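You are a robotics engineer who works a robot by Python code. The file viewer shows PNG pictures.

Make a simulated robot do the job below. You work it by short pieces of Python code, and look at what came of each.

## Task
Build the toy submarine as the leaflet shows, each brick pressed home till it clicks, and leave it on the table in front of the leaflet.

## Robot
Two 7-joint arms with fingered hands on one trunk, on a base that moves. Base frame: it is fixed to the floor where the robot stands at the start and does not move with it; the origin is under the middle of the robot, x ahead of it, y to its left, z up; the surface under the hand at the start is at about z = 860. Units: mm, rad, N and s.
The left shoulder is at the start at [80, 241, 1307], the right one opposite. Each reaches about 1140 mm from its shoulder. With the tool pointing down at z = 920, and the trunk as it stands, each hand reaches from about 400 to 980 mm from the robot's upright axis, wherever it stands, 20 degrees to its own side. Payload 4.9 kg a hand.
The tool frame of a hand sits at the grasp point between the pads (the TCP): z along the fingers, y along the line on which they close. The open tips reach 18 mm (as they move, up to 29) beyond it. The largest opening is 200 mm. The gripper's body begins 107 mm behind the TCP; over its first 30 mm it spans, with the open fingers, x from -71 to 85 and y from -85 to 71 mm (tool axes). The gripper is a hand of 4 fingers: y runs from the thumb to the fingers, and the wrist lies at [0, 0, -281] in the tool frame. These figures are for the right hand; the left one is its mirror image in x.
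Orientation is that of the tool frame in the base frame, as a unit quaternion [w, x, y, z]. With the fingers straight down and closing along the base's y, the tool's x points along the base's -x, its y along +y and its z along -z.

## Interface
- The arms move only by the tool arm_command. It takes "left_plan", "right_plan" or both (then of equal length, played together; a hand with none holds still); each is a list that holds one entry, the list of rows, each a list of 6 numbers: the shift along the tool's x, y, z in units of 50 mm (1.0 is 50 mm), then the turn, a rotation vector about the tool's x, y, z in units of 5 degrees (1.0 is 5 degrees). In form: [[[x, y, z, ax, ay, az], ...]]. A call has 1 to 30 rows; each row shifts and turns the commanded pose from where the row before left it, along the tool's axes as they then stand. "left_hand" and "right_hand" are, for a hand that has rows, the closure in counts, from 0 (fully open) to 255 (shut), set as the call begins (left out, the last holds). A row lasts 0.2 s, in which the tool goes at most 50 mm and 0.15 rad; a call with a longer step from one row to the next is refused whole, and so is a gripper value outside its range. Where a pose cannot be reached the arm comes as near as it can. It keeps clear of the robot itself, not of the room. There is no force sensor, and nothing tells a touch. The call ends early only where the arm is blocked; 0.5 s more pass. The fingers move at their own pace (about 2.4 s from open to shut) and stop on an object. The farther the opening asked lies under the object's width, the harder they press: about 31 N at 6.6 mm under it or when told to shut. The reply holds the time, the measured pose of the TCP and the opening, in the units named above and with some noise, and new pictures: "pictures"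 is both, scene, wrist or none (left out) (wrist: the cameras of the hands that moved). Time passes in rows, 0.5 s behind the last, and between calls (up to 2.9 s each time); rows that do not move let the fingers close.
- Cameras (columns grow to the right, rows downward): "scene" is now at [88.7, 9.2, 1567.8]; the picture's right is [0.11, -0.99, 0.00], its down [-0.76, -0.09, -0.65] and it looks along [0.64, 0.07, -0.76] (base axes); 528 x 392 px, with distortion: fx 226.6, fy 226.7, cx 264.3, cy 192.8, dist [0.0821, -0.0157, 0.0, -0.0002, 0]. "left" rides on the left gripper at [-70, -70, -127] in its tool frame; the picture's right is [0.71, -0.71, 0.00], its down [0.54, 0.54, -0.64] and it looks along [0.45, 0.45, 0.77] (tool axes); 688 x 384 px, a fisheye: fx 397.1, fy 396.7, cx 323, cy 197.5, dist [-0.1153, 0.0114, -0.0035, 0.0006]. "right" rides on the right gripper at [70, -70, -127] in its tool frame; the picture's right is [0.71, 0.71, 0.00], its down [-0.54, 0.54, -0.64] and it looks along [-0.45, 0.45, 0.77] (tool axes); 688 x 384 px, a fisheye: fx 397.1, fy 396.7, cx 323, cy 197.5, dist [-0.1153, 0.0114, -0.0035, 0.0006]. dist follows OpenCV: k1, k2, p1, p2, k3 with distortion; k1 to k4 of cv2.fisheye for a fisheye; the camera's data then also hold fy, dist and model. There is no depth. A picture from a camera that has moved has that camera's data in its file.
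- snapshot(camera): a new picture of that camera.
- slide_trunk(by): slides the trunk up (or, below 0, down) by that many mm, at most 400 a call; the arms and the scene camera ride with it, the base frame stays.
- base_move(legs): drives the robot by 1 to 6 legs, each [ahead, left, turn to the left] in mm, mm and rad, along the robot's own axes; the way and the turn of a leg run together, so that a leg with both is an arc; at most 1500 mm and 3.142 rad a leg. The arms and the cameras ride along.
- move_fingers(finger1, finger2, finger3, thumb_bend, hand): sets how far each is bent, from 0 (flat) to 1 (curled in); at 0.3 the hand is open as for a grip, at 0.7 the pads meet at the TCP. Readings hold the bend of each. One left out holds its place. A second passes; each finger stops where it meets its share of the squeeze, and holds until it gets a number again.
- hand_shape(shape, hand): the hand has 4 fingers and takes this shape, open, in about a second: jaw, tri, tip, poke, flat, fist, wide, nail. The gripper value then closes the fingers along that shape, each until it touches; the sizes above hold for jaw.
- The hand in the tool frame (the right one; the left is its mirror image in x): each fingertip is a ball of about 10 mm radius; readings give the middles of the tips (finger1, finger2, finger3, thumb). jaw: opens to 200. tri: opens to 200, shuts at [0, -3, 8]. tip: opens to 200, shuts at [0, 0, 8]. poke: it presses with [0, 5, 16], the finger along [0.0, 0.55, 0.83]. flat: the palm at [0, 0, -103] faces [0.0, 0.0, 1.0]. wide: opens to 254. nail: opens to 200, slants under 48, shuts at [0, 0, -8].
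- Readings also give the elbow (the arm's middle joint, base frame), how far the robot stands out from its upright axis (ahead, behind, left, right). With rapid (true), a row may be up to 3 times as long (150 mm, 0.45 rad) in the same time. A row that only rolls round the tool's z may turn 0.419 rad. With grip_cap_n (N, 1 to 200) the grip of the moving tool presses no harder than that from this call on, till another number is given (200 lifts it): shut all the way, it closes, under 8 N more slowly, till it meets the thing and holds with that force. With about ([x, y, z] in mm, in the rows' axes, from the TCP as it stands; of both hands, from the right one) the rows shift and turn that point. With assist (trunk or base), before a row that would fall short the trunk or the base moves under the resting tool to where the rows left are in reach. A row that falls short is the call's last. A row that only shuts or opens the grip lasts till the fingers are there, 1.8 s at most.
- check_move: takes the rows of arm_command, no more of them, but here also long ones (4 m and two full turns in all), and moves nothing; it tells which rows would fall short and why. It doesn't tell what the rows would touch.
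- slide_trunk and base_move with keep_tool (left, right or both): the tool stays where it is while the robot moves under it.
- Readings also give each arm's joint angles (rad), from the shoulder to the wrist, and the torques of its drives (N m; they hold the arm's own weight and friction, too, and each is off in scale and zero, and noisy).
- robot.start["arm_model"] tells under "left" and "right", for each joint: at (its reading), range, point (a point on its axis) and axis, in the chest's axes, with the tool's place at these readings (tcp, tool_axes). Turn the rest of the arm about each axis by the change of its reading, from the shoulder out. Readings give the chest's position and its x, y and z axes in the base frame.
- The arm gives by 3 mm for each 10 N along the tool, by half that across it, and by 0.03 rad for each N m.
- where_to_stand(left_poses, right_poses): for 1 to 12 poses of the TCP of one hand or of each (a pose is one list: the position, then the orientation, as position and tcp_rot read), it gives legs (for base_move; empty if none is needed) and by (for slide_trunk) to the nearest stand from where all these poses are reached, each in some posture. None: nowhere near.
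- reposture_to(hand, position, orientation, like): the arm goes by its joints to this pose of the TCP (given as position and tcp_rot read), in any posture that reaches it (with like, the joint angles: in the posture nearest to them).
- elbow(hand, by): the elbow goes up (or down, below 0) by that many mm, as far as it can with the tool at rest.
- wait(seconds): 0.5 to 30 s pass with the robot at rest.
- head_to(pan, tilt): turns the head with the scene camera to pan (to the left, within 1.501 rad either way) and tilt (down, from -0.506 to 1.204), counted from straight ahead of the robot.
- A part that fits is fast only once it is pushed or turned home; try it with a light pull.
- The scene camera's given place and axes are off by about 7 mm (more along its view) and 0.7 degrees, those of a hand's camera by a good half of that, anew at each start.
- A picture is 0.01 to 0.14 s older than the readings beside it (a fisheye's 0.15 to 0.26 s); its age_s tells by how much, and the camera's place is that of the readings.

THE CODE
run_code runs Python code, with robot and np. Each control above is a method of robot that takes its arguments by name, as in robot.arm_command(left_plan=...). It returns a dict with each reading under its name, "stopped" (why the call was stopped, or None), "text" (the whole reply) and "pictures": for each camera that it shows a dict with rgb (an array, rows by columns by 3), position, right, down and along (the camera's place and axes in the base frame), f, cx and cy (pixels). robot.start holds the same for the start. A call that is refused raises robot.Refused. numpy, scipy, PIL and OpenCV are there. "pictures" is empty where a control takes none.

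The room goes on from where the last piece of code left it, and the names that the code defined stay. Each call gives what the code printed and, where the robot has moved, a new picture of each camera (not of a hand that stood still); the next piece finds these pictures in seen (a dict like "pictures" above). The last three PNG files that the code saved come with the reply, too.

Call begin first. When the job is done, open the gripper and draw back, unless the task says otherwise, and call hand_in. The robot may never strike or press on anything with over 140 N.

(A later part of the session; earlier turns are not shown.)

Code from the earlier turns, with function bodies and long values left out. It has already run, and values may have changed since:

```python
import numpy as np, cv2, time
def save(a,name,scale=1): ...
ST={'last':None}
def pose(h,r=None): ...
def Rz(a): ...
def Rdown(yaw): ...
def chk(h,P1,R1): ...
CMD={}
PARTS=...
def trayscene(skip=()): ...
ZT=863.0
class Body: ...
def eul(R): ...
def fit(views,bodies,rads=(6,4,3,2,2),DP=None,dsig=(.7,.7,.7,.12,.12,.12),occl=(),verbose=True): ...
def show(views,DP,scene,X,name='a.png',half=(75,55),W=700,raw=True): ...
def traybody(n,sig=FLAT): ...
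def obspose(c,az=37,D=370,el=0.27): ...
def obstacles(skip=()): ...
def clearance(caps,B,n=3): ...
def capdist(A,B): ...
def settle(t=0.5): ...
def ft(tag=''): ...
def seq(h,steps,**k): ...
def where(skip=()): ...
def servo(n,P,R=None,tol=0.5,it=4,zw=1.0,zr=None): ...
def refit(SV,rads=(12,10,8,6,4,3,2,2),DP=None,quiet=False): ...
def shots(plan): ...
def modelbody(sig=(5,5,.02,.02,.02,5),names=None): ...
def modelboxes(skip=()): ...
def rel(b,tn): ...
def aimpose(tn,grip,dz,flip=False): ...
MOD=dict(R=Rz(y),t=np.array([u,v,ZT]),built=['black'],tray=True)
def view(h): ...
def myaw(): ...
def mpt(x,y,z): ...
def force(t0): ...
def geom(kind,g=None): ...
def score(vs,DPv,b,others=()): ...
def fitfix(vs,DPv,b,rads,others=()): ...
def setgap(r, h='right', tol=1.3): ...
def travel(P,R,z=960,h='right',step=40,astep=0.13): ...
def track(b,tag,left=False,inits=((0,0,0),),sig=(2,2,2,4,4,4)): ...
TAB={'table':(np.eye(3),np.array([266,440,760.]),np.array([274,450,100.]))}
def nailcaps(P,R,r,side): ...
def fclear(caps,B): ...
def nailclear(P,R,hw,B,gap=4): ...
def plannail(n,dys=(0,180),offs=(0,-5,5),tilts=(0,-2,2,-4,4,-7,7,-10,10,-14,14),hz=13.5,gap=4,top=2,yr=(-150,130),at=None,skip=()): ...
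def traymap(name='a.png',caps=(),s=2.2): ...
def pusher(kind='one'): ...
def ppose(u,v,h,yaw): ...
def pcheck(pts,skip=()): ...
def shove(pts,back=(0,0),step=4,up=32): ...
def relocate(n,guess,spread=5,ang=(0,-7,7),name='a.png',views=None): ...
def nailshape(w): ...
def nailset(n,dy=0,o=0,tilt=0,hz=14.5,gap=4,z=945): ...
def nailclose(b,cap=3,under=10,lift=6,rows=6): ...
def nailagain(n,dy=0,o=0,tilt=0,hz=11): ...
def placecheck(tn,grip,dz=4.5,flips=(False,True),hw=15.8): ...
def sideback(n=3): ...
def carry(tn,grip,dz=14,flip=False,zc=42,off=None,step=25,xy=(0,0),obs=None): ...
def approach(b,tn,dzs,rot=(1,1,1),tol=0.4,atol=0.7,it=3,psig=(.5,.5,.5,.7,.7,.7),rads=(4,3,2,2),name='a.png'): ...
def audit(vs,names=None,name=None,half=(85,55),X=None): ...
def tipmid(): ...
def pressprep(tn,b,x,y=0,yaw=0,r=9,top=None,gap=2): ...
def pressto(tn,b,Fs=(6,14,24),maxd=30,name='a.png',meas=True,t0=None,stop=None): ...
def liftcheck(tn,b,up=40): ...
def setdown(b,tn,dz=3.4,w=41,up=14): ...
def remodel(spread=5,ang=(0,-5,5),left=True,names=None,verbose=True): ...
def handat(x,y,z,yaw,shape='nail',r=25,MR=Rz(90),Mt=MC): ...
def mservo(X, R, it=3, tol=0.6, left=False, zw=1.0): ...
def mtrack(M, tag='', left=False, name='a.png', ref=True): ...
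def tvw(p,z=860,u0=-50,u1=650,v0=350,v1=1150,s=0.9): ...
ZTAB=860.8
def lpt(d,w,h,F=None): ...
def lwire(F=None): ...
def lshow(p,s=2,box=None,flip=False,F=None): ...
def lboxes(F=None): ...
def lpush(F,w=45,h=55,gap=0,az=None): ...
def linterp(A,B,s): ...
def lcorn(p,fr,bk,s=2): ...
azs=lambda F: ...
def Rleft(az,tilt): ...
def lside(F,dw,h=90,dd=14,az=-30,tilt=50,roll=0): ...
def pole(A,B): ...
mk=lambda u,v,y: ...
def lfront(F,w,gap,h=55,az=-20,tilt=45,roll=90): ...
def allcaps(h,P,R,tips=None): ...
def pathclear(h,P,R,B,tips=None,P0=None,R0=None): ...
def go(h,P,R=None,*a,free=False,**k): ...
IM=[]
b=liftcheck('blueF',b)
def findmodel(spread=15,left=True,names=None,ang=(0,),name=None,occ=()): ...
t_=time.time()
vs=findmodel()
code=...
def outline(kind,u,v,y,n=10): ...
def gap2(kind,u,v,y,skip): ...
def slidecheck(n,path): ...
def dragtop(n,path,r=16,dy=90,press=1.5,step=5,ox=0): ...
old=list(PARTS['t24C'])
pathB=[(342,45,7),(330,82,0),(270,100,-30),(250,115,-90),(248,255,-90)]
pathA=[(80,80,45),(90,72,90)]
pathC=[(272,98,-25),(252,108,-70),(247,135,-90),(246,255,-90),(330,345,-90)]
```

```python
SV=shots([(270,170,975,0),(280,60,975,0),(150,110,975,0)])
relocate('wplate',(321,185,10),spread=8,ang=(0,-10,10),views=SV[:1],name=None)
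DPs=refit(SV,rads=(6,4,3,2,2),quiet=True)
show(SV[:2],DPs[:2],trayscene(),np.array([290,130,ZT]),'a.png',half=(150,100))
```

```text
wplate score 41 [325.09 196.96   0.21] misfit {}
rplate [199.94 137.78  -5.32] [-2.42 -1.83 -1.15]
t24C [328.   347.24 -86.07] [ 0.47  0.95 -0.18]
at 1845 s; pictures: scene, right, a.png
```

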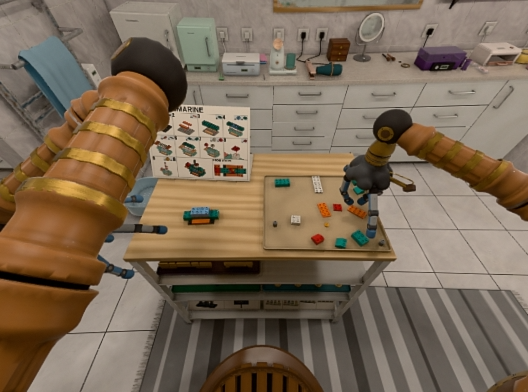

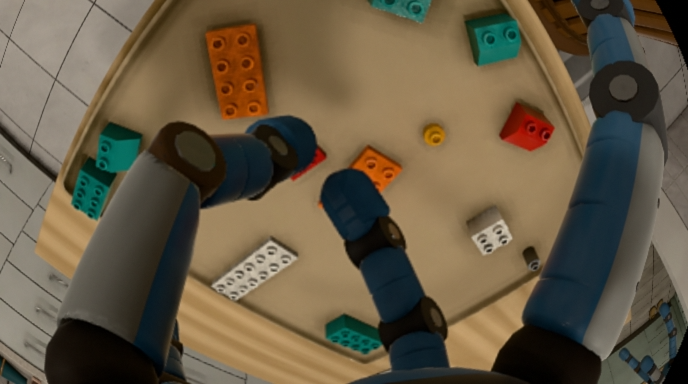

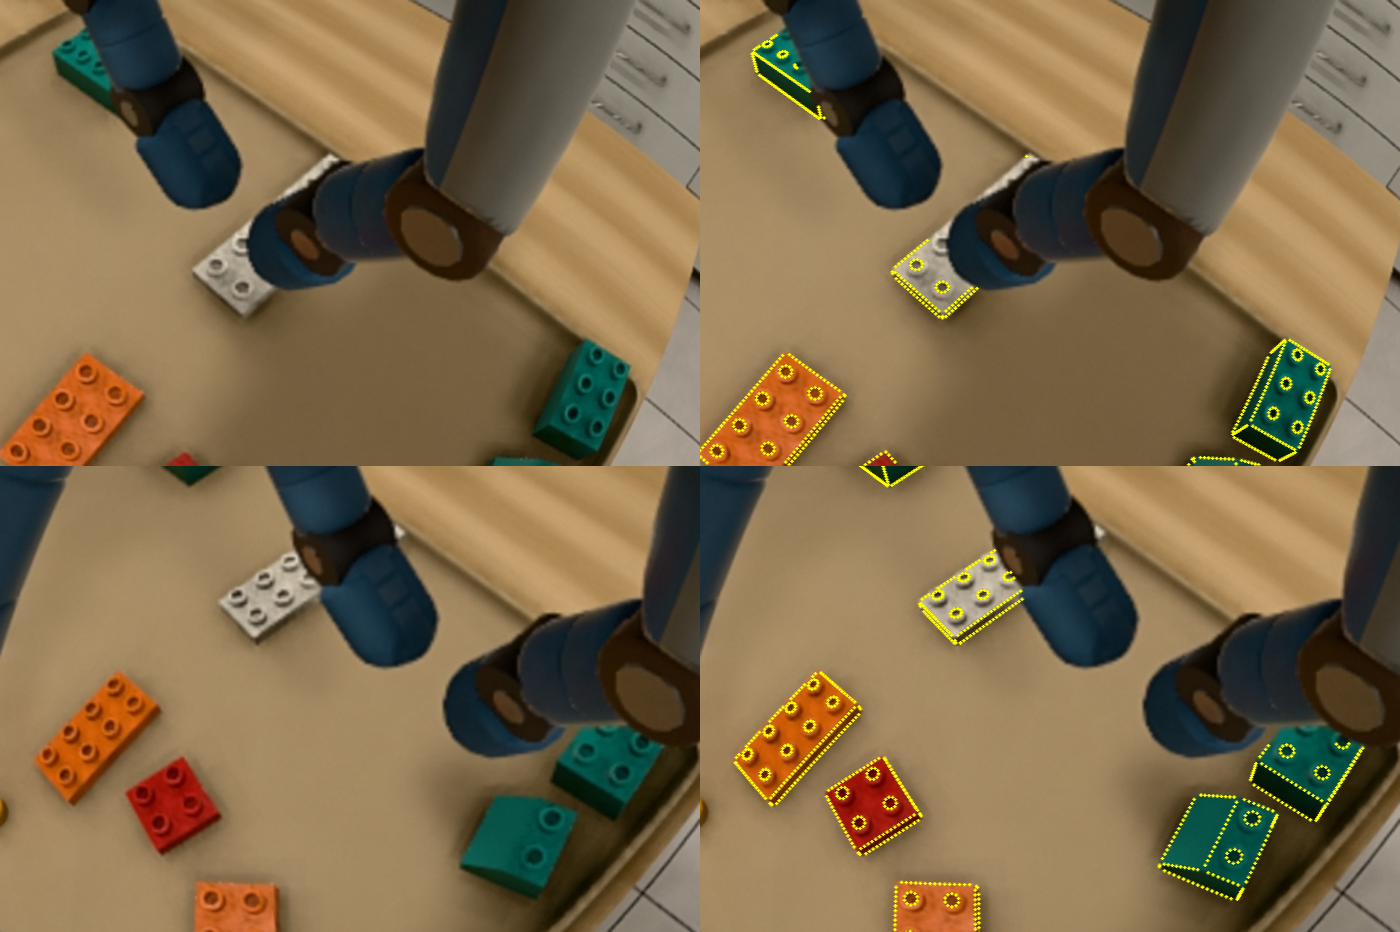

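```python
pathB=[(338,55,7),(315,95,0),(285,105,-45),(265,110,-90)]; slidecheck('t23B',pathB)
dragtop('t23B',pathB,r=9,press=2)
```

```text
t23B [338.  55.   7.] (0.3, 'rimF')
t23B [315.  95.   0.] (7.8, 'tslB')
t23B [285. 105. -45.] (24.2, 'tslB')
t23B [265. 110. -90.] (27.4, 'tslB')
pusher [[139.6, 0.3, -10.1], [0.6, 9.6, 7.7], [-139.7, 0.0, -10.5], [-0.5, -9.5, 7.7]]
servo 2 true-P [0.71 0.16 0.51] [1.16, 26.45, 15.9, 0.19] misfit {}
down 10 F 2.8 true-P [-0.78  0.71  0.2 ]
  at (338, 55, 7) true-P [ 0.23 -1.67  0.81]
  at (315, 95, 0) true-P [ 0.85 -0.35  0.94]
  at (285, 105, -45) true-P [ 1.52 -0.01  0.14]
  at (265, 110, -90) true-P [ 1.24 -0.86 -1.  ]
t23B score 4 [267.48 101.89 -80.7 ] misfit {}
at 1874 s; pictures: scene, right, a.png
```

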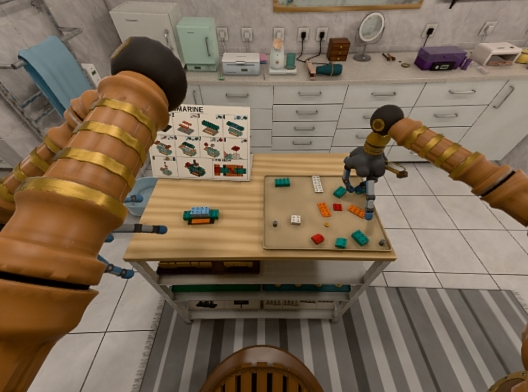

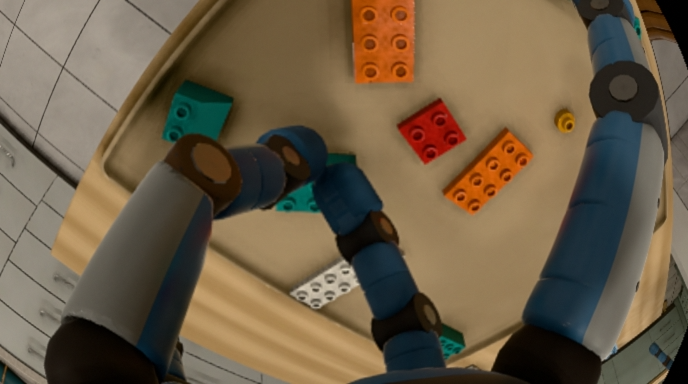

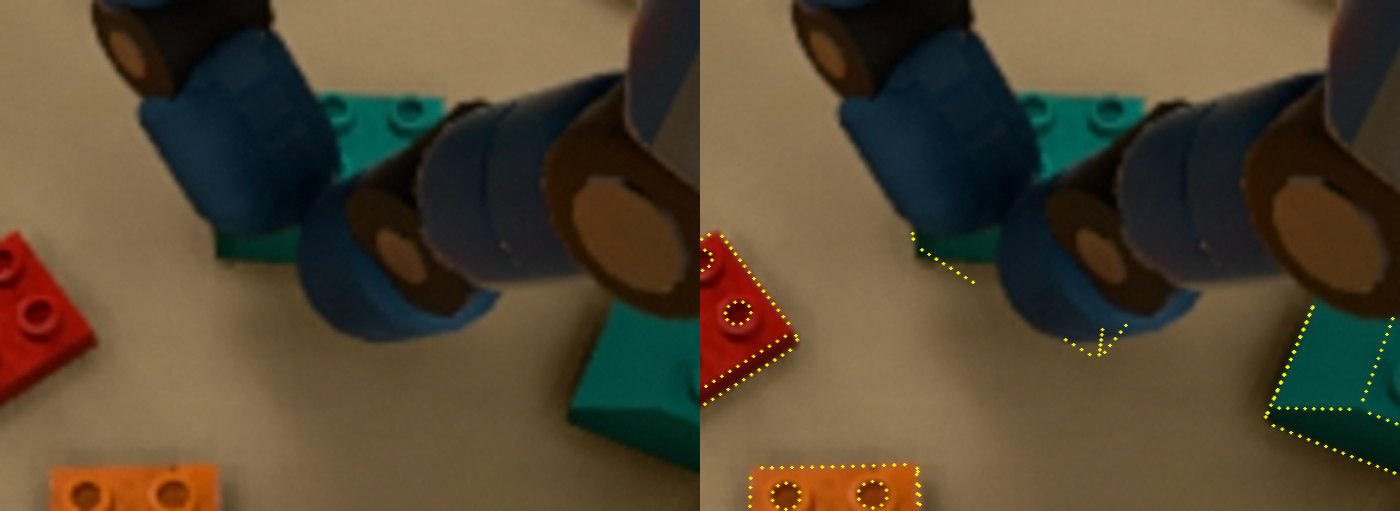

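```python
src=open('h35.py').read().replace("R@[28,-28,-15]","R@[-30,30,-15]"); open('h35.py','w').write(src); exec(src)
def lookat(n,yaw=None,z=945,guess=None,**k):
    u,v,y=guess or PARTS[n][1:]; R=CMD['right'][1] if yaw is None else Rdown(yaw)
    travel(np.array([u,v,z])+R@[-32,32,0],R,z=max(z,CMD['right'][0][2])); settle(); relocate(n,(u,v,y),**k)
lookat('t23B',guess=(278,105,-50),ang=(0,-10,10))
```

```text
t23B score 99 [273.52 112.91 -46.98] misfit {}
at 1877 s; pictures: scene, right, a.png
```

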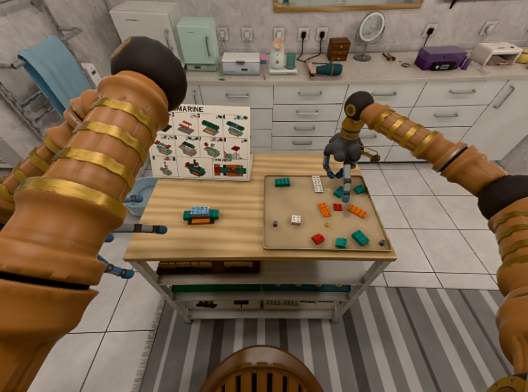

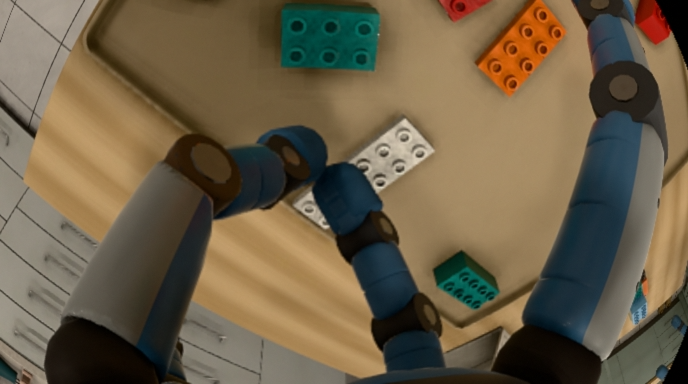

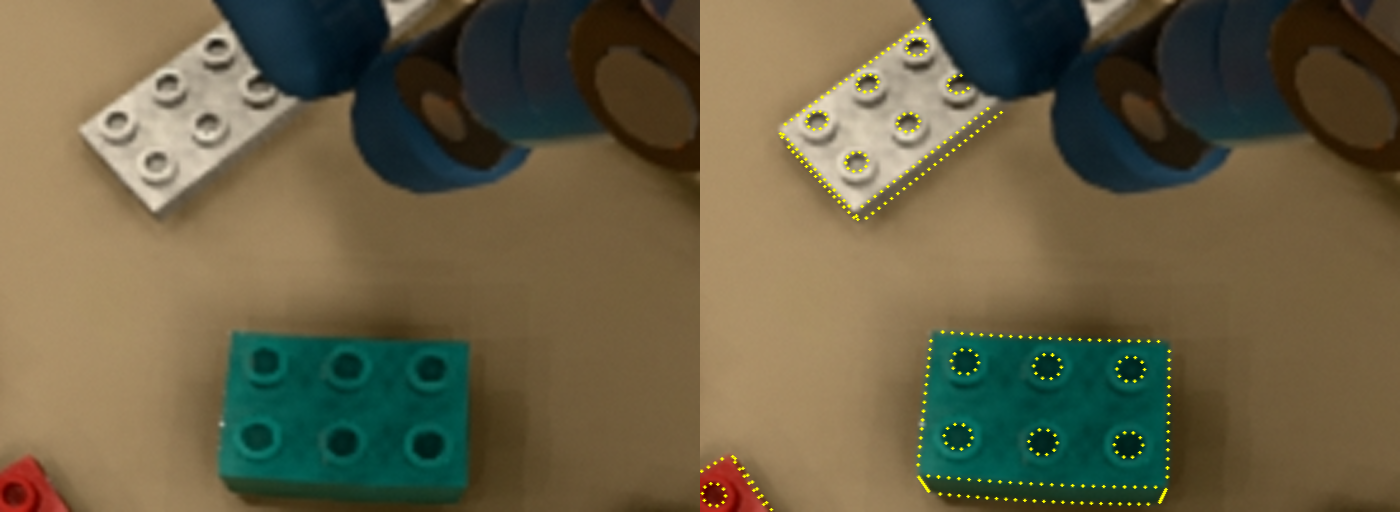

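```python
def arcpush(n,head,turn,Rr,straight,back,h=17.5,gap=4):
    k_,u,v,y=PARTS[n]; c=np.array([u,v]); dirv=lambda a:np.array([np.cos(np.radians(a)),np.sin(np.radians(a))])
    C=[(c,head)]; m=max(1,int(abs(turn)/10+.5)) if turn else 0
    for i in range(m):
        a=C[-1][1]; C.append((C[-1][0]+dirv(a+turn/m/2)*Rr*np.radians(abs(turn)/m),a+turn/m))
    if straight: C.append((C[-1][0]+dirv(C[-1][1])*straight,C[-1][1]))
    pts=[(*(c-dirv(head)*(back+10+gap)),h,head)]+[(*(p-dirv(a)*(back+10)),h,a) for p,a in C]
    return [tuple(round(float(x),1) for x in p) for p in pts],[(round(p[0],1),round(p[1],1),round(y+a-head,1)) for p,a in C[1:]]
pts,path=arcpush('t23B',133,-43,93,75,23.8); slidecheck('t23B',path); pcheck(pts,['t23B'])
shove(pts,back=(0,-2),step=5); lookat('t23B',guess=path[-1])
```

```text
t23B [262.9 126.7 -57.7] (20.9, 'rplate')
t23B [255.  142.3 -68.5] (15.6, 'rplate')
t23B [250.1 159.1 -79.2] (8.7, 'orA')
t23B [248.5 176.4 -90. ] (8.4, 'orA')
t23B [248.5 251.4 -90. ] (10.8, 'orA')
(299.3, 85.3, 17.5, 133.0) [(25.0, 'rimF'), (3.1, 't23B'), (14.9, 'orA'), (3.7, 't23B')] left 550
(296.6, 88.2, 17.5, 133.0) [(22.7, 'rimF'), (17.7, 'tslB'), (14.9, 'orA'), (32.3, 'tslB')] left 547
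(280.9, 98.1, 17.5, 122.2) [(20.0, 'rimR'), (34.9, 'tslB'), (15.3, 'orA'), (41.1, 'tslB')] left 525
(267.4, 110.8, 17.5, 111.5) [(19.8, 'rimR'), (33.9, 'rplate'), (26.9, 'orA'), (52.5, 'rplate')] left 506
(256.4, 125.8, 17.5, 100.8) [(15.8, 'tslB'), (20.4, 'rplate'), (46.5, 'orA'), (40.9, 'rplate')] left 492
(248.5, 142.6, 17.5, 90.0) [(16.3, 'rimR'), (12.0, 'rplate'), (63.9, 't24C'), (31.8, 'rplate')] left 483
(248.5, 217.6, 17.5, 90.0) [(32.3, 'tslB'), (13.1, 'orA'), (53.6, 't24C'), (9.5, 'wplate')] left 420
Traceback (most recent call last):
  File "code227", line 10, in <module>
    shove(pts,back=(0,-2),step=5); lookat('t23B',guess=path[-1])
    ~~~~~^^^^^^^^^^^^^^^^^^^^^^^^
Short: right hand would fall short: row 17, 18 (row 17: joint 7 at its end (1 is at the shoulder); short by 3.0 mm and 0.105 rad; another posture of the arm reaches the last pose; with assist the robot looks for a place from which the rows are in reach)
right fingertips at the last pose, as now bent (base frame): [[832.0, -350.0, 936.0], [769.0, -225.0, 917.0], [725.0, -93.0, 935.0], [788.0, -218.0, 917.0]]
at 1877 s; pictures: scene
```

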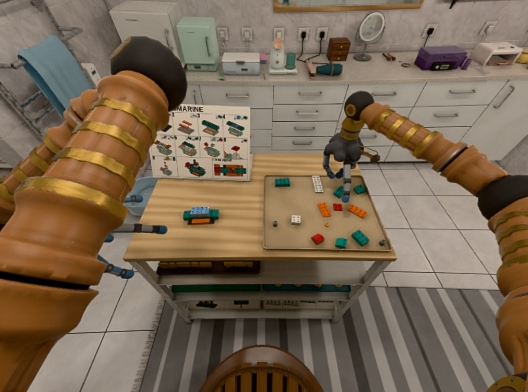

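```python
pts=[(a,b_,c,d-180) for a,b_,c,d in pts]; pcheck(pts[:1]+pts[-1:],['t23B'])
shove(pts,back=(0,-2),step=5); lookat('t23B',yaw=0,guess=path[-1],z=955)
```

```text
(299.3, 85.3, 17.5, -47.0) [(14.5, 'orA'), (3.8, 't23B'), (25.5, 'rimF'), (3.1, 't23B')] left 550
(248.5, 217.6, 17.5, -90.0) [(53.2, 't24C'), (9.6, 'wplate'), (32.1, 'tslB'), (13.0, 'orA')] left 420
servo 1 true-P [-0.19 -0.17  0.11] [1.0, 24.17, 16.27, 3.66] misfit {}
servo 1 true-P [0.06 0.78 0.32] [1.2, 23.5, 16.16, 3.69] misfit {}
t23B score 70 [245.97 252.65 -89.93] misfit {}
at 1899 s; pictures: scene, right, a.png
```

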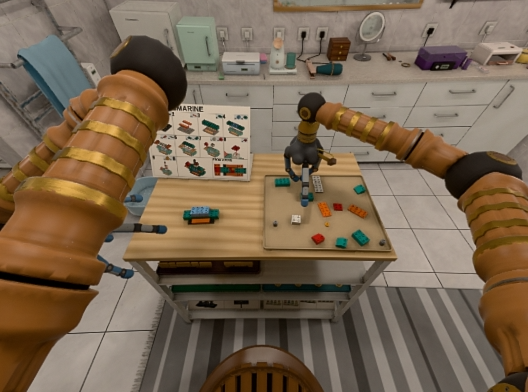

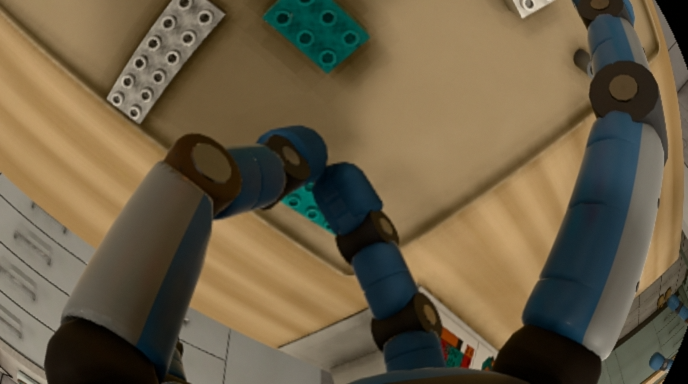

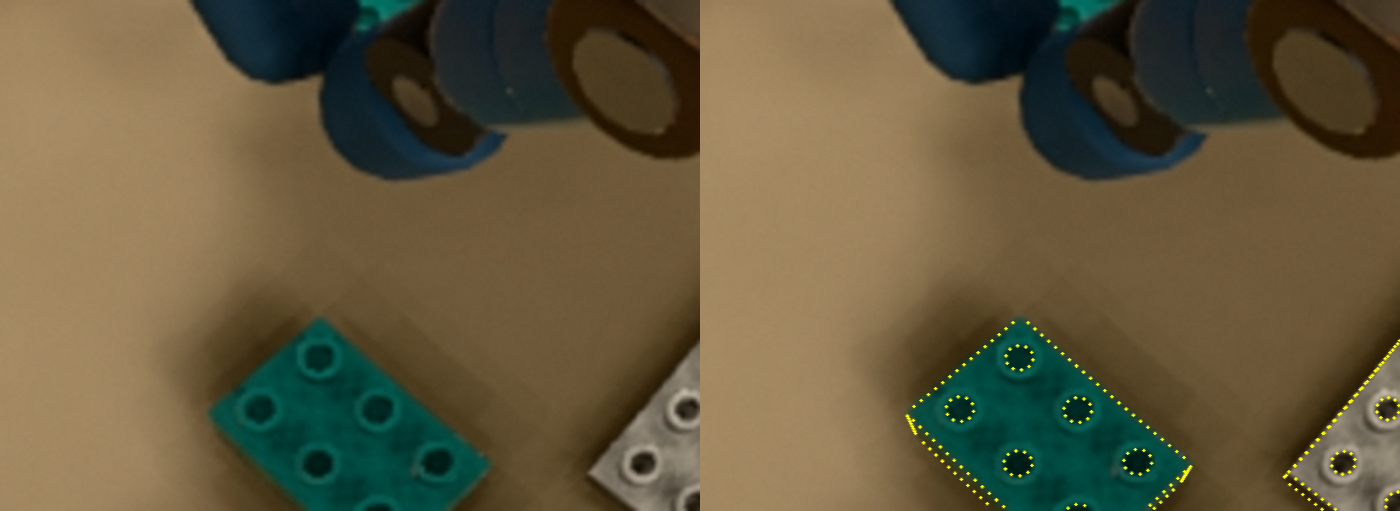

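```python
def pickbrick(n,dy,cap,o=0,tilt=0,hz=10.5,gap=4):
    global IM; IM=[]
    b=nailset(n,dy,o,tilt,hz=hz,gap=gap); b=nailclose(b,cap=cap,under=12); seq('right',[[0,0,4]]); settle(.5); b=track(b,'wait'); g0=b.grip[0].copy()
    settle(1.5); b=track(b,'wait2'); save(np.vstack([np.hstack(IM[i:i+2]) for i in (0,2)]),'b.png')
    assert b.t[2]>ZT+2.5 and abs(b.grip[0][2]-g0[2])<0.8, 'not held'
    del PARTS[n]; return b
b=pickbrick('t23B',180,4.2)
placecheck('t23F',b.grip,flips=(0,180))
```

```text
fit {('r0', 't23B'): (145, 0.18), ('r0', 'tray'): (599, 0.22)}
t23B at [246.02 252.86 865.5 ] [  0.     0.   -90.07] moved [ 0.05  0.21 -0.14] | hand -cmd [-2.89  4.62 -1.25] dp [-0.88  0.1  -0.38 -0.04 -0.01 -0.05]
servo 1 true-P [1.24 0.08 0.28] [1.23, 22.56, 17.5, 0.85] misfit {}
servo 2 true-P [ 0.18  0.62 -0.45] [1.14, 22.22, 17.17, 1.16] misfit {}
open t 1915.8 sc 82 z -0.1 in tool [0.63 0.16 2.04] rot 0 tips [29.2 -8.3] [-29.3  -7.3] ball h 9.8 J [22.22, 17.17]
pinch t 1918.1 sc 56 z -0.2 in tool [-0.16 -0.01  8.96] rot [-0.03  0.09 -0.13] tips [23.2 -7.8] [-21.9  -8. ] ball h 16.7 J [17.42, 10.08]
 1918.1 nail 25.9 [0.19, 0.71, 0.19, 0.6] [[125.8, 0.3, 0.9], [-0.4, 23.2, -7.8], [-127.0, -0.3, 0.6], [0.1, -21.9, -8.0]]
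up t 1918.7 sc 61 z -0.3 in tool [-0.56 -0.16 10.29] rot [ 0.03 -0.06 -0.03] tips [23.7 -9.5] [-21.9  -8. ] ball h 18.8 J [20.69, 14.43]
wait t 1919.9 sc 64 z 1.2 in tool [-0.83 -0.02 11.14] rot [ 0.57 -0.33 -0.05] tips [22.  -8.2] [-21.9  -8. ] ball h 20.4 J [22.38, 17.41]
wait2 t 1921.4 sc 55 z 1.2 in tool [-0.78 -0.08 11.08] rot [ 0.65 -0.24  0.05] tips [22.  -8.2] [-21.9  -8. ] ball h 20.4 J [22.4, 17.26]
Traceback (most recent call last):
  File "code229", line 7, in <module>
    b=pickbrick('t23B',180,4.2)
  File "code229", line 5, in pickbrick
    assert b.t[2]>ZT+2.5 and abs(b.grip[0][2]-g0[2])<0.8, 'not held'
           ^^^^^^^^^^^^^^^^^^^^^^^^^^^^^^^^^^^^^^^^^^^^^
AssertionError: not held
at 1921 s; pictures: scene, right, b.png
```

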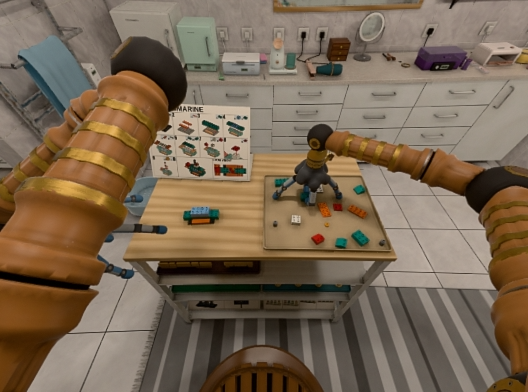

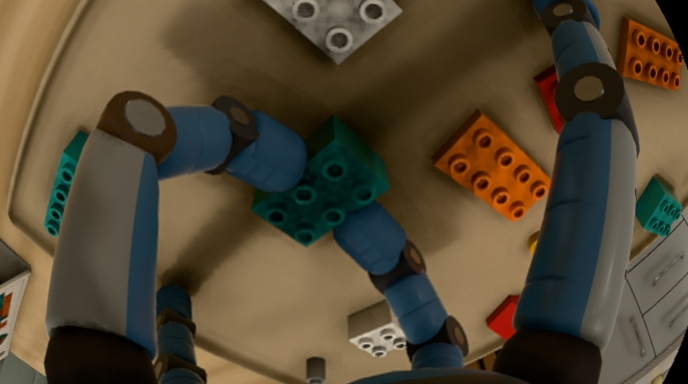

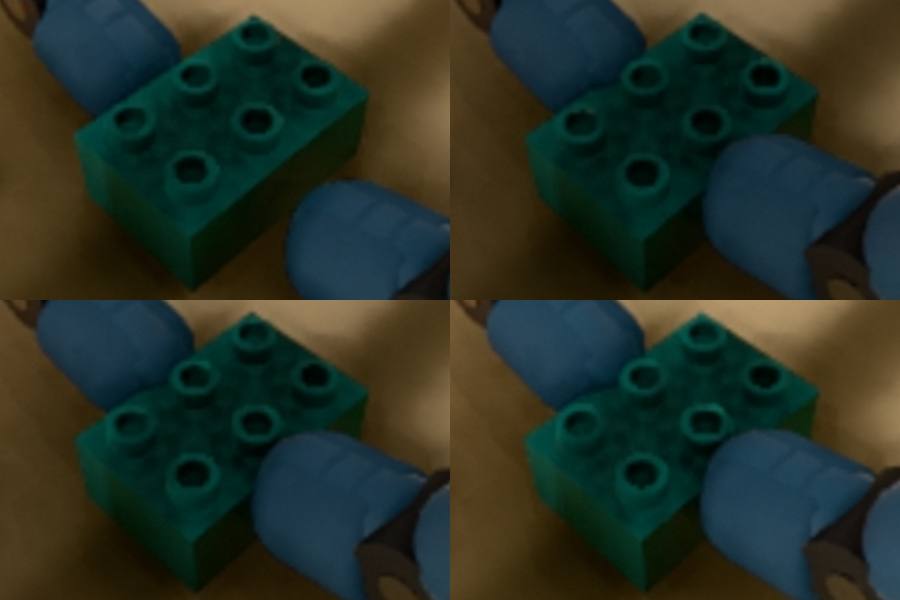

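```python
b=track(traybody('t23B'),'now',sig=(2,2,3,3,3,3)); g0=b.grip[0].copy()
seq('right',[[0,0,3]]*2); settle(2.5); b=track(b,'wait3')
assert b.t[2]>ZT+4 and abs(b.grip[0][2]-g0[2])<0.8
del PARTS['t23B']; placecheck('t23F',b.grip,flips=(0,180))
```

```text
now t 1921.4 sc 56 z 1.2 in tool [-0.74 -0.04 11.04] rot [ 0.52 -0.12 -0.03] tips [22.  -8.2] [-21.9  -8. ] ball h 20.4 J [22.4, 17.26]
wait3 t 1924.7 sc 57 z 6.9 in tool [-0.69 -0.17 10.96] rot [ 0.68 -0.07 -0.04] tips [22.  -8.2] [-21.9  -8. ] ball h 25.9 J [22.21, 17.34]
t23F 0 [  0.38   0.12 -86.98] [[(30.6, 'table'), (9.7, 'MhullF'), (0.3, 'MhullR'), (9.3, 'MhullF')], [(41.7, 'table'), (13.3, 'MhullF'), (18.0, 'MhullR'), (12.9, 'MhullF')]]
t23F 180 [ 0.38  0.12 93.02] [[(1.4, 'MhullR'), (9.7, 'MhullF'), (30.1, 'table'), (9.3, 'MhullF')], [(19.3, 'MhullR'), (13.3, 'MhullF'), (41.1, 'table'), (12.9, 'MhullF')]]
at 1925 s; pictures: scene, right
```

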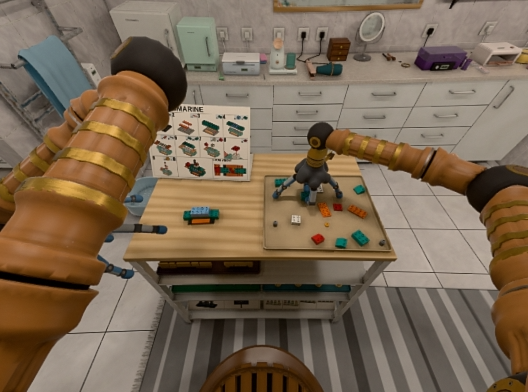

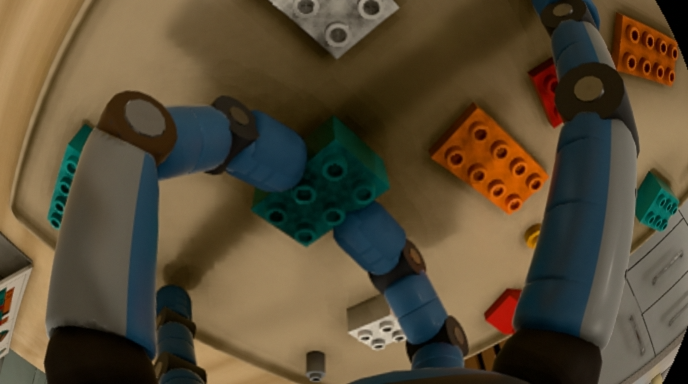

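```python
sideback(); b=track(b,'sideback')
assert b.t[2]>ZT+4 and abs(b.grip[0][2]-g0[2])<1
ST['off']=np.array([0,-3.,0])
b=carry('t23F',b.grip,dz=26,flip=180,zc=60,xy=(3,0))
```

```text
1930.4 fingers 126.2 [0.04, 0.71, 0.14, 0.6] [[139.6, -0.1, -9.6], [0.5, 22.0, -8.2], [-133.5, -0.5, -5.9], [-0.2, -22.7, -6.9]]
sideback t 1930.4 sc 59 z 6.8 in tool [-0.76 -0.13 11.08] rot [ 0.34 -0.04 -0.08] tips [22.  -8.2] [-22.7  -6.9] ball h 25.4 J [22.33, 17.32]
Traceback (most recent call last):
  File "code231", line 4, in <module>
    b=carry('t23F',b.grip,dz=26,flip=180,zc=60,xy=(3,0))
Short: other hand in the way: 1
at 1932 s; pictures: scene, right
```

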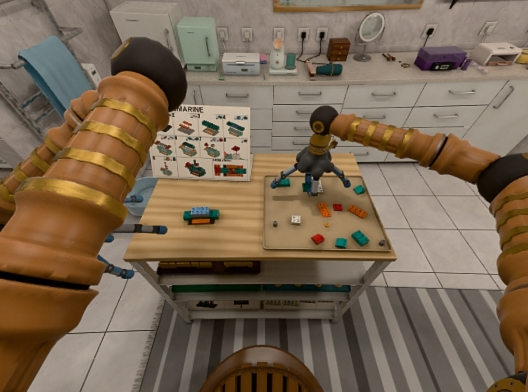

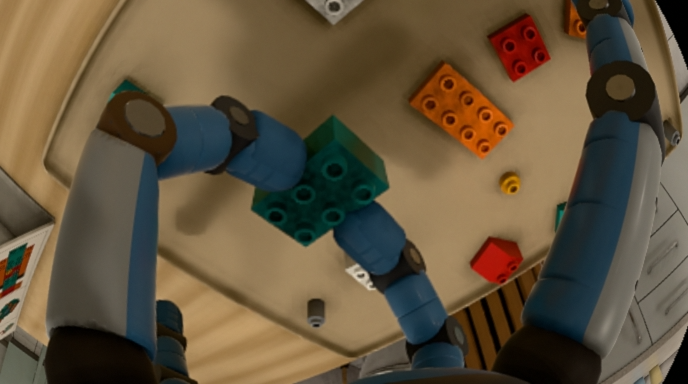

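```python
def watch(az=44,D=400,z=45,x=0,el=0.27,step=20):
    P,R=obspose(mpt(x,0,z),az,D,el); go('left',P,R,step=step,quiet=True); ST['watch']=(P,R)
    print('left err',pose('left')[0]-P,clearance(allcaps('left',P,R),{**TAB,**modelboxes()},1))
P,R=aimpose('t23F',b.grip,26,180)
for az,D in ((40,400),(44,400),(44,415),(48,415)):
    Pl,Rl=obspose(mpt(10,0,45),az,D); print(az,D,[round(capdist(allcaps('left',Pl,Rl),allcaps('right',P+[0,0,dz],R))) for dz in (-25,0,15,40)],chk('left',Pl,Rl)[:60])
watch(44,415,x=10)
b=carry('t23F',b.grip,dz=26,flip=180,zc=60,xy=(3,0))
```

```text
40 400 [56, 48, 47, 44] every row is in reach
left fingertips at the last pose, as n
44 400 [48, 39, 37, 32] every row is in reach
left fingertips at the last pose, as n
44 415 [63, 54, 51, 45] every row is in reach
left fingertips at the last pose, as n
48 415 [56, 46, 42, 34] every row is in reach
left fingertips at the last pose, as n
left err [0.53 1.19 2.59] [(62.7, 'table', 'th')]
t23F off [ 5.61  3.38 24.64] ang [-0.02 -0.11  0.48] | in tool [-0.58 -0.43 10.81] | model moved [ 1.5   1.47 -0.04] | J [26.63, 15.92] cmd z-true 1.6
at 1939 s; pictures: scene, right, left, a.png
```

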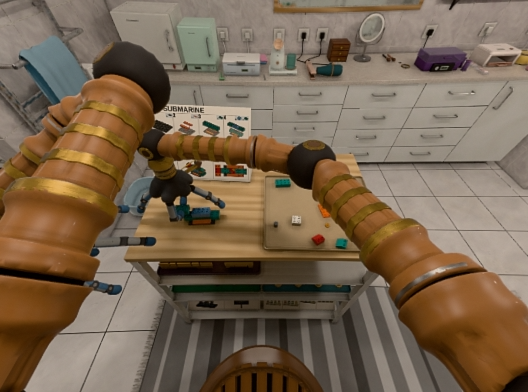

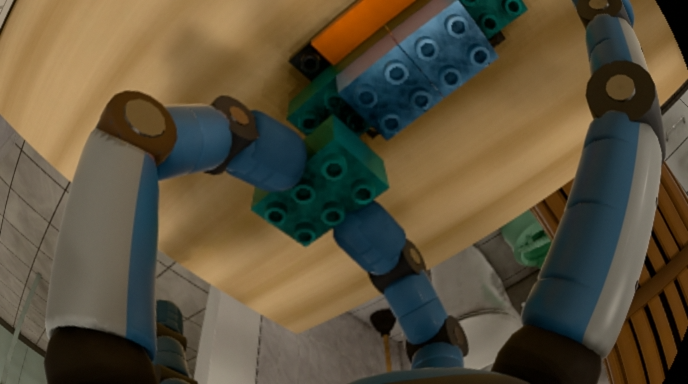

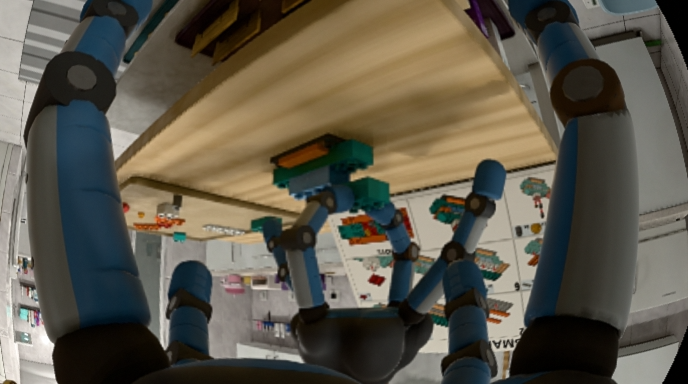

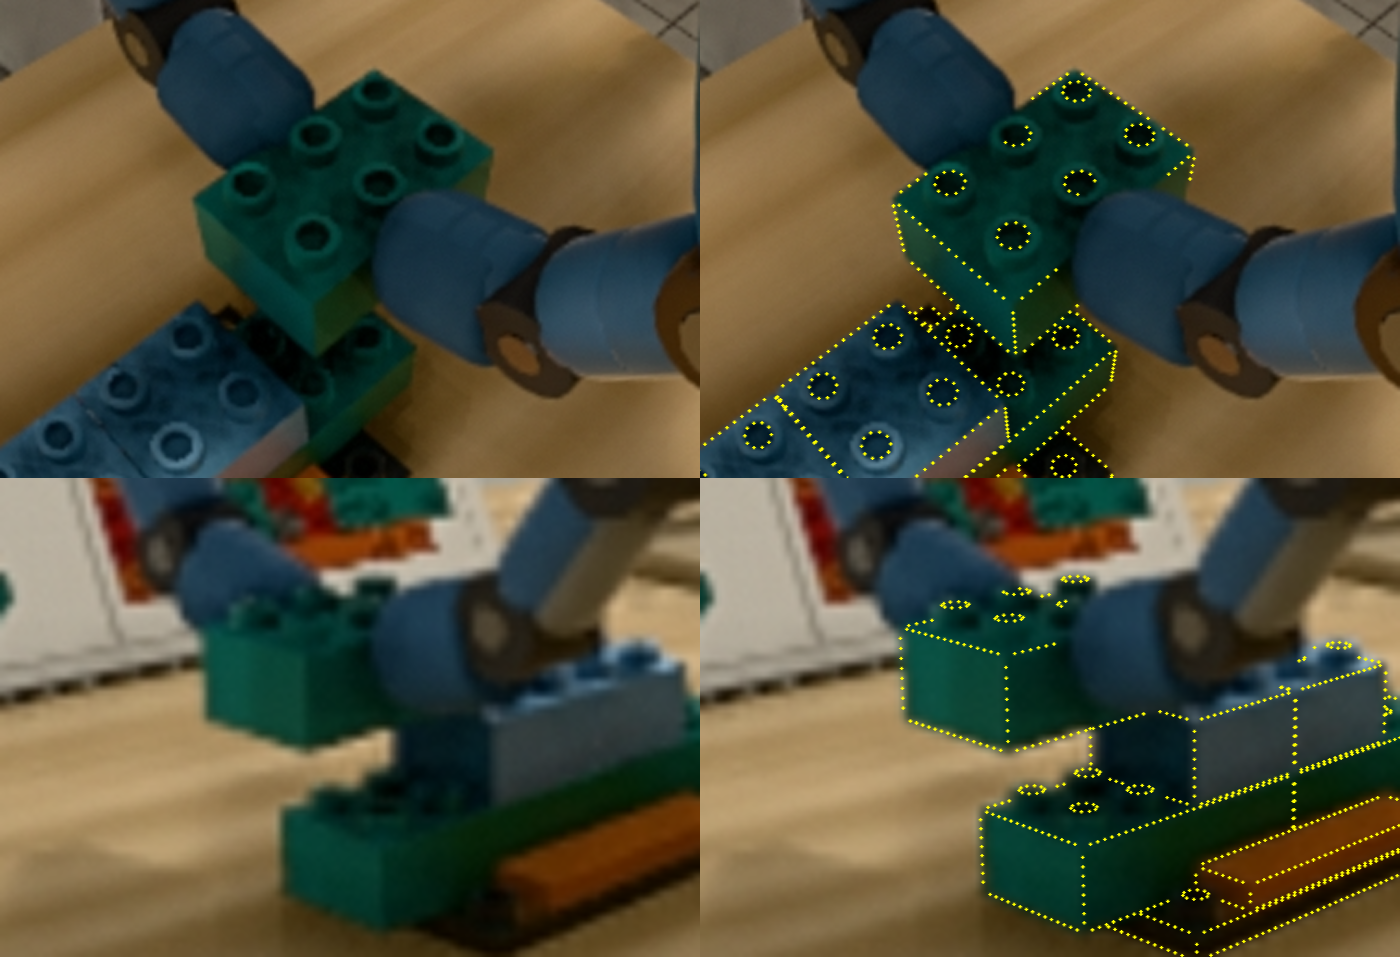

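```python
b=approach(b,'t23F',((14,2,0),(6,0.4,0)))
t,e=rel(b,'t23F'); assert np.abs(t[:2]).max()<0.9 and np.abs(e).max()<1.5
b=setdown(b,'t23F',dz=3.3,w=41); ft()
```

```text
t23F off [ 0.62  1.65 14.06] ang [-0.23 -0.09  0.  ] | in tool [-0.72 -0.3  10.99] | model moved [-0.61 -0.39  0.03] | J [26.78, 15.67] cmd z-true 1.4
t23F off [ 1.53  0.14 13.41] ang [-0.22 -0.05 -0.03] | in tool [-0.63 -0.38 10.9 ] | model moved [-0.09  0.73  0.  ] | J [26.46, 15.65] cmd z-true 2.1
t23F off [ 1.61  0.17 14.25] ang [-0.21 -0.06 -0.01] | in tool [-0.67 -0.33 10.94] | model moved [-0.74  0.2  -0.03] | J [26.65, 15.75] cmd z-true 1.6
t23F off [1.43 0.12 6.38] ang [ 0.18  0.   -0.04] | in tool [-0.54 -0.48 10.75] | model moved [-0.01 -1.43  0.01] | J [26.66, 15.6] cmd z-true 1.4
t23F off [1.47 0.1  6.38] ang [ 0.13  0.04 -0.1 ] | in tool [-0.53 -0.5  10.73] | model moved [ 0.06 -0.08  0.01] | J [26.67, 15.82] cmd z-true 1.2
t23F off [ 0.54 -0.51  7.07] ang [ 0.01 -0.02 -0.09] | in tool [-0.52 -0.52 10.72] | model moved [ 0.9   1.28 -0.01] | J [26.48, 15.68] cmd z-true 0.3
t23F off [ 0.32 -0.87  4.45] ang [ 0.1   0.03 -0.19] | in tool [-0.33 -0.68 10.42] | model moved [-0.73 -0.1  -0.11] | J [25.31, 14.76] cmd z-true -0.6
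t23F off [ 0.03 -0.33  3.43] ang [-0.03  0.57 -0.29] | in tool [-1.01 -1.28 25.22] | model moved [0.39 0.19 0.24] | J [26.71, 15.65] cmd z-true -0.4
 1949.8 nail 40.9 [0.0, 0.67, 0.0, 0.57] [[146.7, -0.1, -12.2], [0.4, 29.8, -7.6], [-145.8, 0.1, -12.8], [-0.3, -31.0, -6.7]]
at 1950 s; pictures: scene, right, a.png
```

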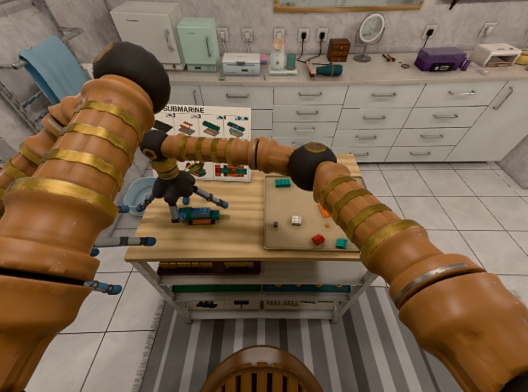

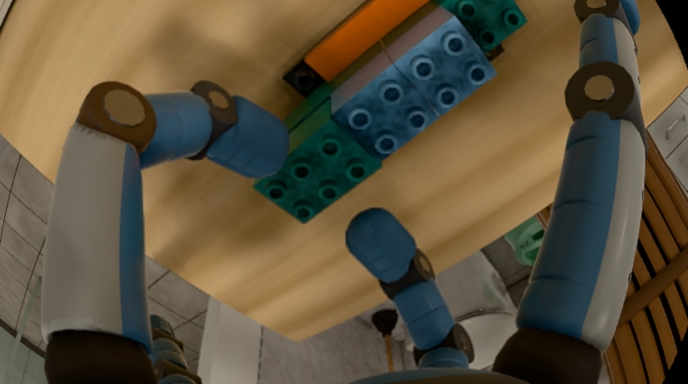

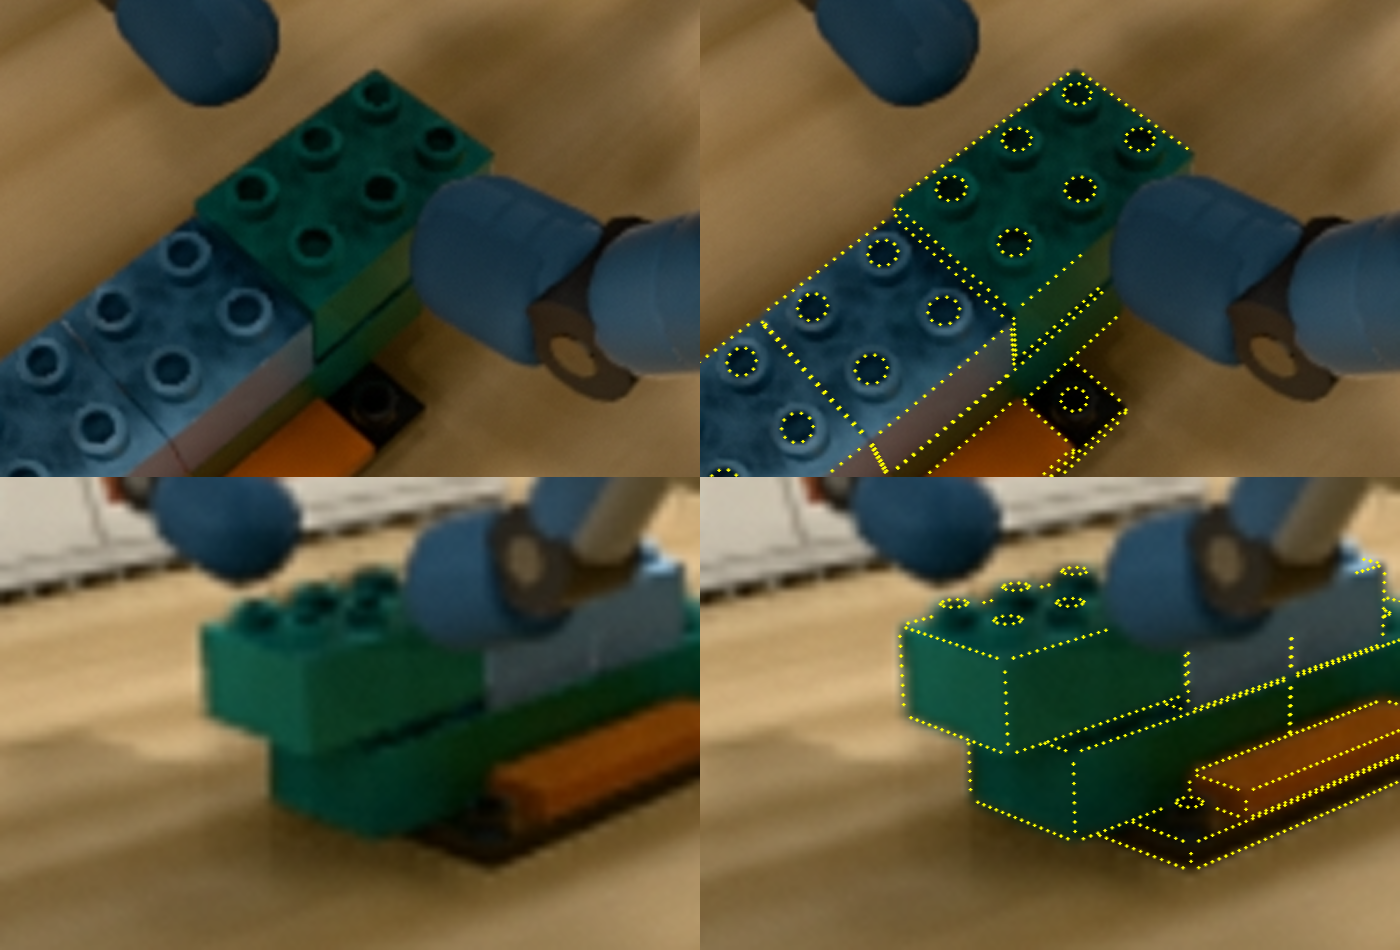

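```python
Rp=Rdown(myaw()-90); Pp=mpt(39,0,70)
tp=np.array([[140,0,-10],[0,9.5,8],[-140,0,-10],[0,-9.5,8]])
print([round(capdist(allcaps('left',*pose('left')),allcaps('right',Pp+[0,0,dz],Rdown(myaw()+yw),tp))) for dz in (0,30) for yw in (0,-30,-45,-60,-90)])
for az,D in ((50,420),(55,420),(60,420),(55,440)):
    Pl,Rl=obspose(mpt(10,0,45),az,D); print(az,D,[round(capdist(allcaps('left',Pl,Rl),allcaps('right',Pp+[0,0,dz],Rdown(myaw()+yw),tp))) for dz in (0,30) for yw in (0,-30,-45,-60,-90)])
```

```text
[58, 105, 96, 91, 62, 48, 106, 97, 92, 48]
50 420 [53, 101, 103, 97, 72, 40, 100, 104, 98, 61]
55 420 [46, 90, 107, 98, 79, 30, 88, 107, 99, 70]
60 420 [41, 81, 106, 101, 87, 24, 76, 106, 101, 80]
55 440 [65, 110, 123, 115, 99, 49, 106, 123, 116, 90]
at 1950 s; pictures: none, as the robot has not moved
```

```python
b=pressprep('t23F',b,39,0,-90,r=9)
b=pressto('t23F',b,(8,18,28))
```

```text
[0.0, 0.69, 0.0, 0.7] f2 [-1.0, 11.4, 9.4] th [0.2, -10.4, 7.5]
t23F off [ 0.06 -0.21  3.39] ang [-0.27  0.79 -0.11] | in tool [-1.24 18.18 58.51] | model moved [-0.47 -0.43 -0.26] | J [25.85, 16.33] cmd z-true 1.8
t23F off [ 0.16 -0.22  3.32] ang [-0.17  0.42  0.01] | in tool [-0.26 17.96 44.25] | model moved [ 0.57 -0.09 -0.04] | J [25.96, 16.25] cmd z-true 1.7
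t23F off [ 0.19 -0.24  3.2 ] ang [-0.15  0.1   0.18] | in tool [-0.62 16.72 43.74] | model moved [-0.88  0.44  0.05] | J [26.21, 16.11] cmd z-true 2.3
tips at [39.1  0.2 64.9]
t23F off [ 0.3  -0.19  2.56] ang [-1.34  2.56  0.49] | in tool [-0.1  16.23 38.91] | model moved [-0.09 -0.21  0.06] | J [22.93, 12.97] cmd z-true -0.8
   down 8.6 F 10.5 [-0.04 -3.28 -3.14 -0.13] tip [40.06 -0.01 59.02] [0.0, -9.5, 7.9]
t23F off [-0.11 -0.23  0.78] ang [-0.98  4.17  0.2 ] | in tool [ 0.07 14.6  37.51] | model moved [-0.77 -1.14 -0.27] | J [19.42, 9.8] cmd z-true -6.0
   down 16.9 F 21.0 [-0.62 -6.79 -6.31 -1.6 ] tip [42.04 -0.98 56.76] [-0.5, -7.4, 7.5]
t23F off [-0.41 -0.63 -0.4 ] ang [-0.51  4.49 -0.13] | in tool [ 0.41 13.74 36.81] | model moved [-0.17  1.56  0.32] | J [17.52, 7.37] cmd z-true -6.3
   down 19.3 F 29.1 [ 0.96 -8.69 -8.74 -1.69] tip [40.18 -0.98 55.36] [0.1, -9.8, 7.0]
at 1969 s; pictures: scene, right, a.png
```

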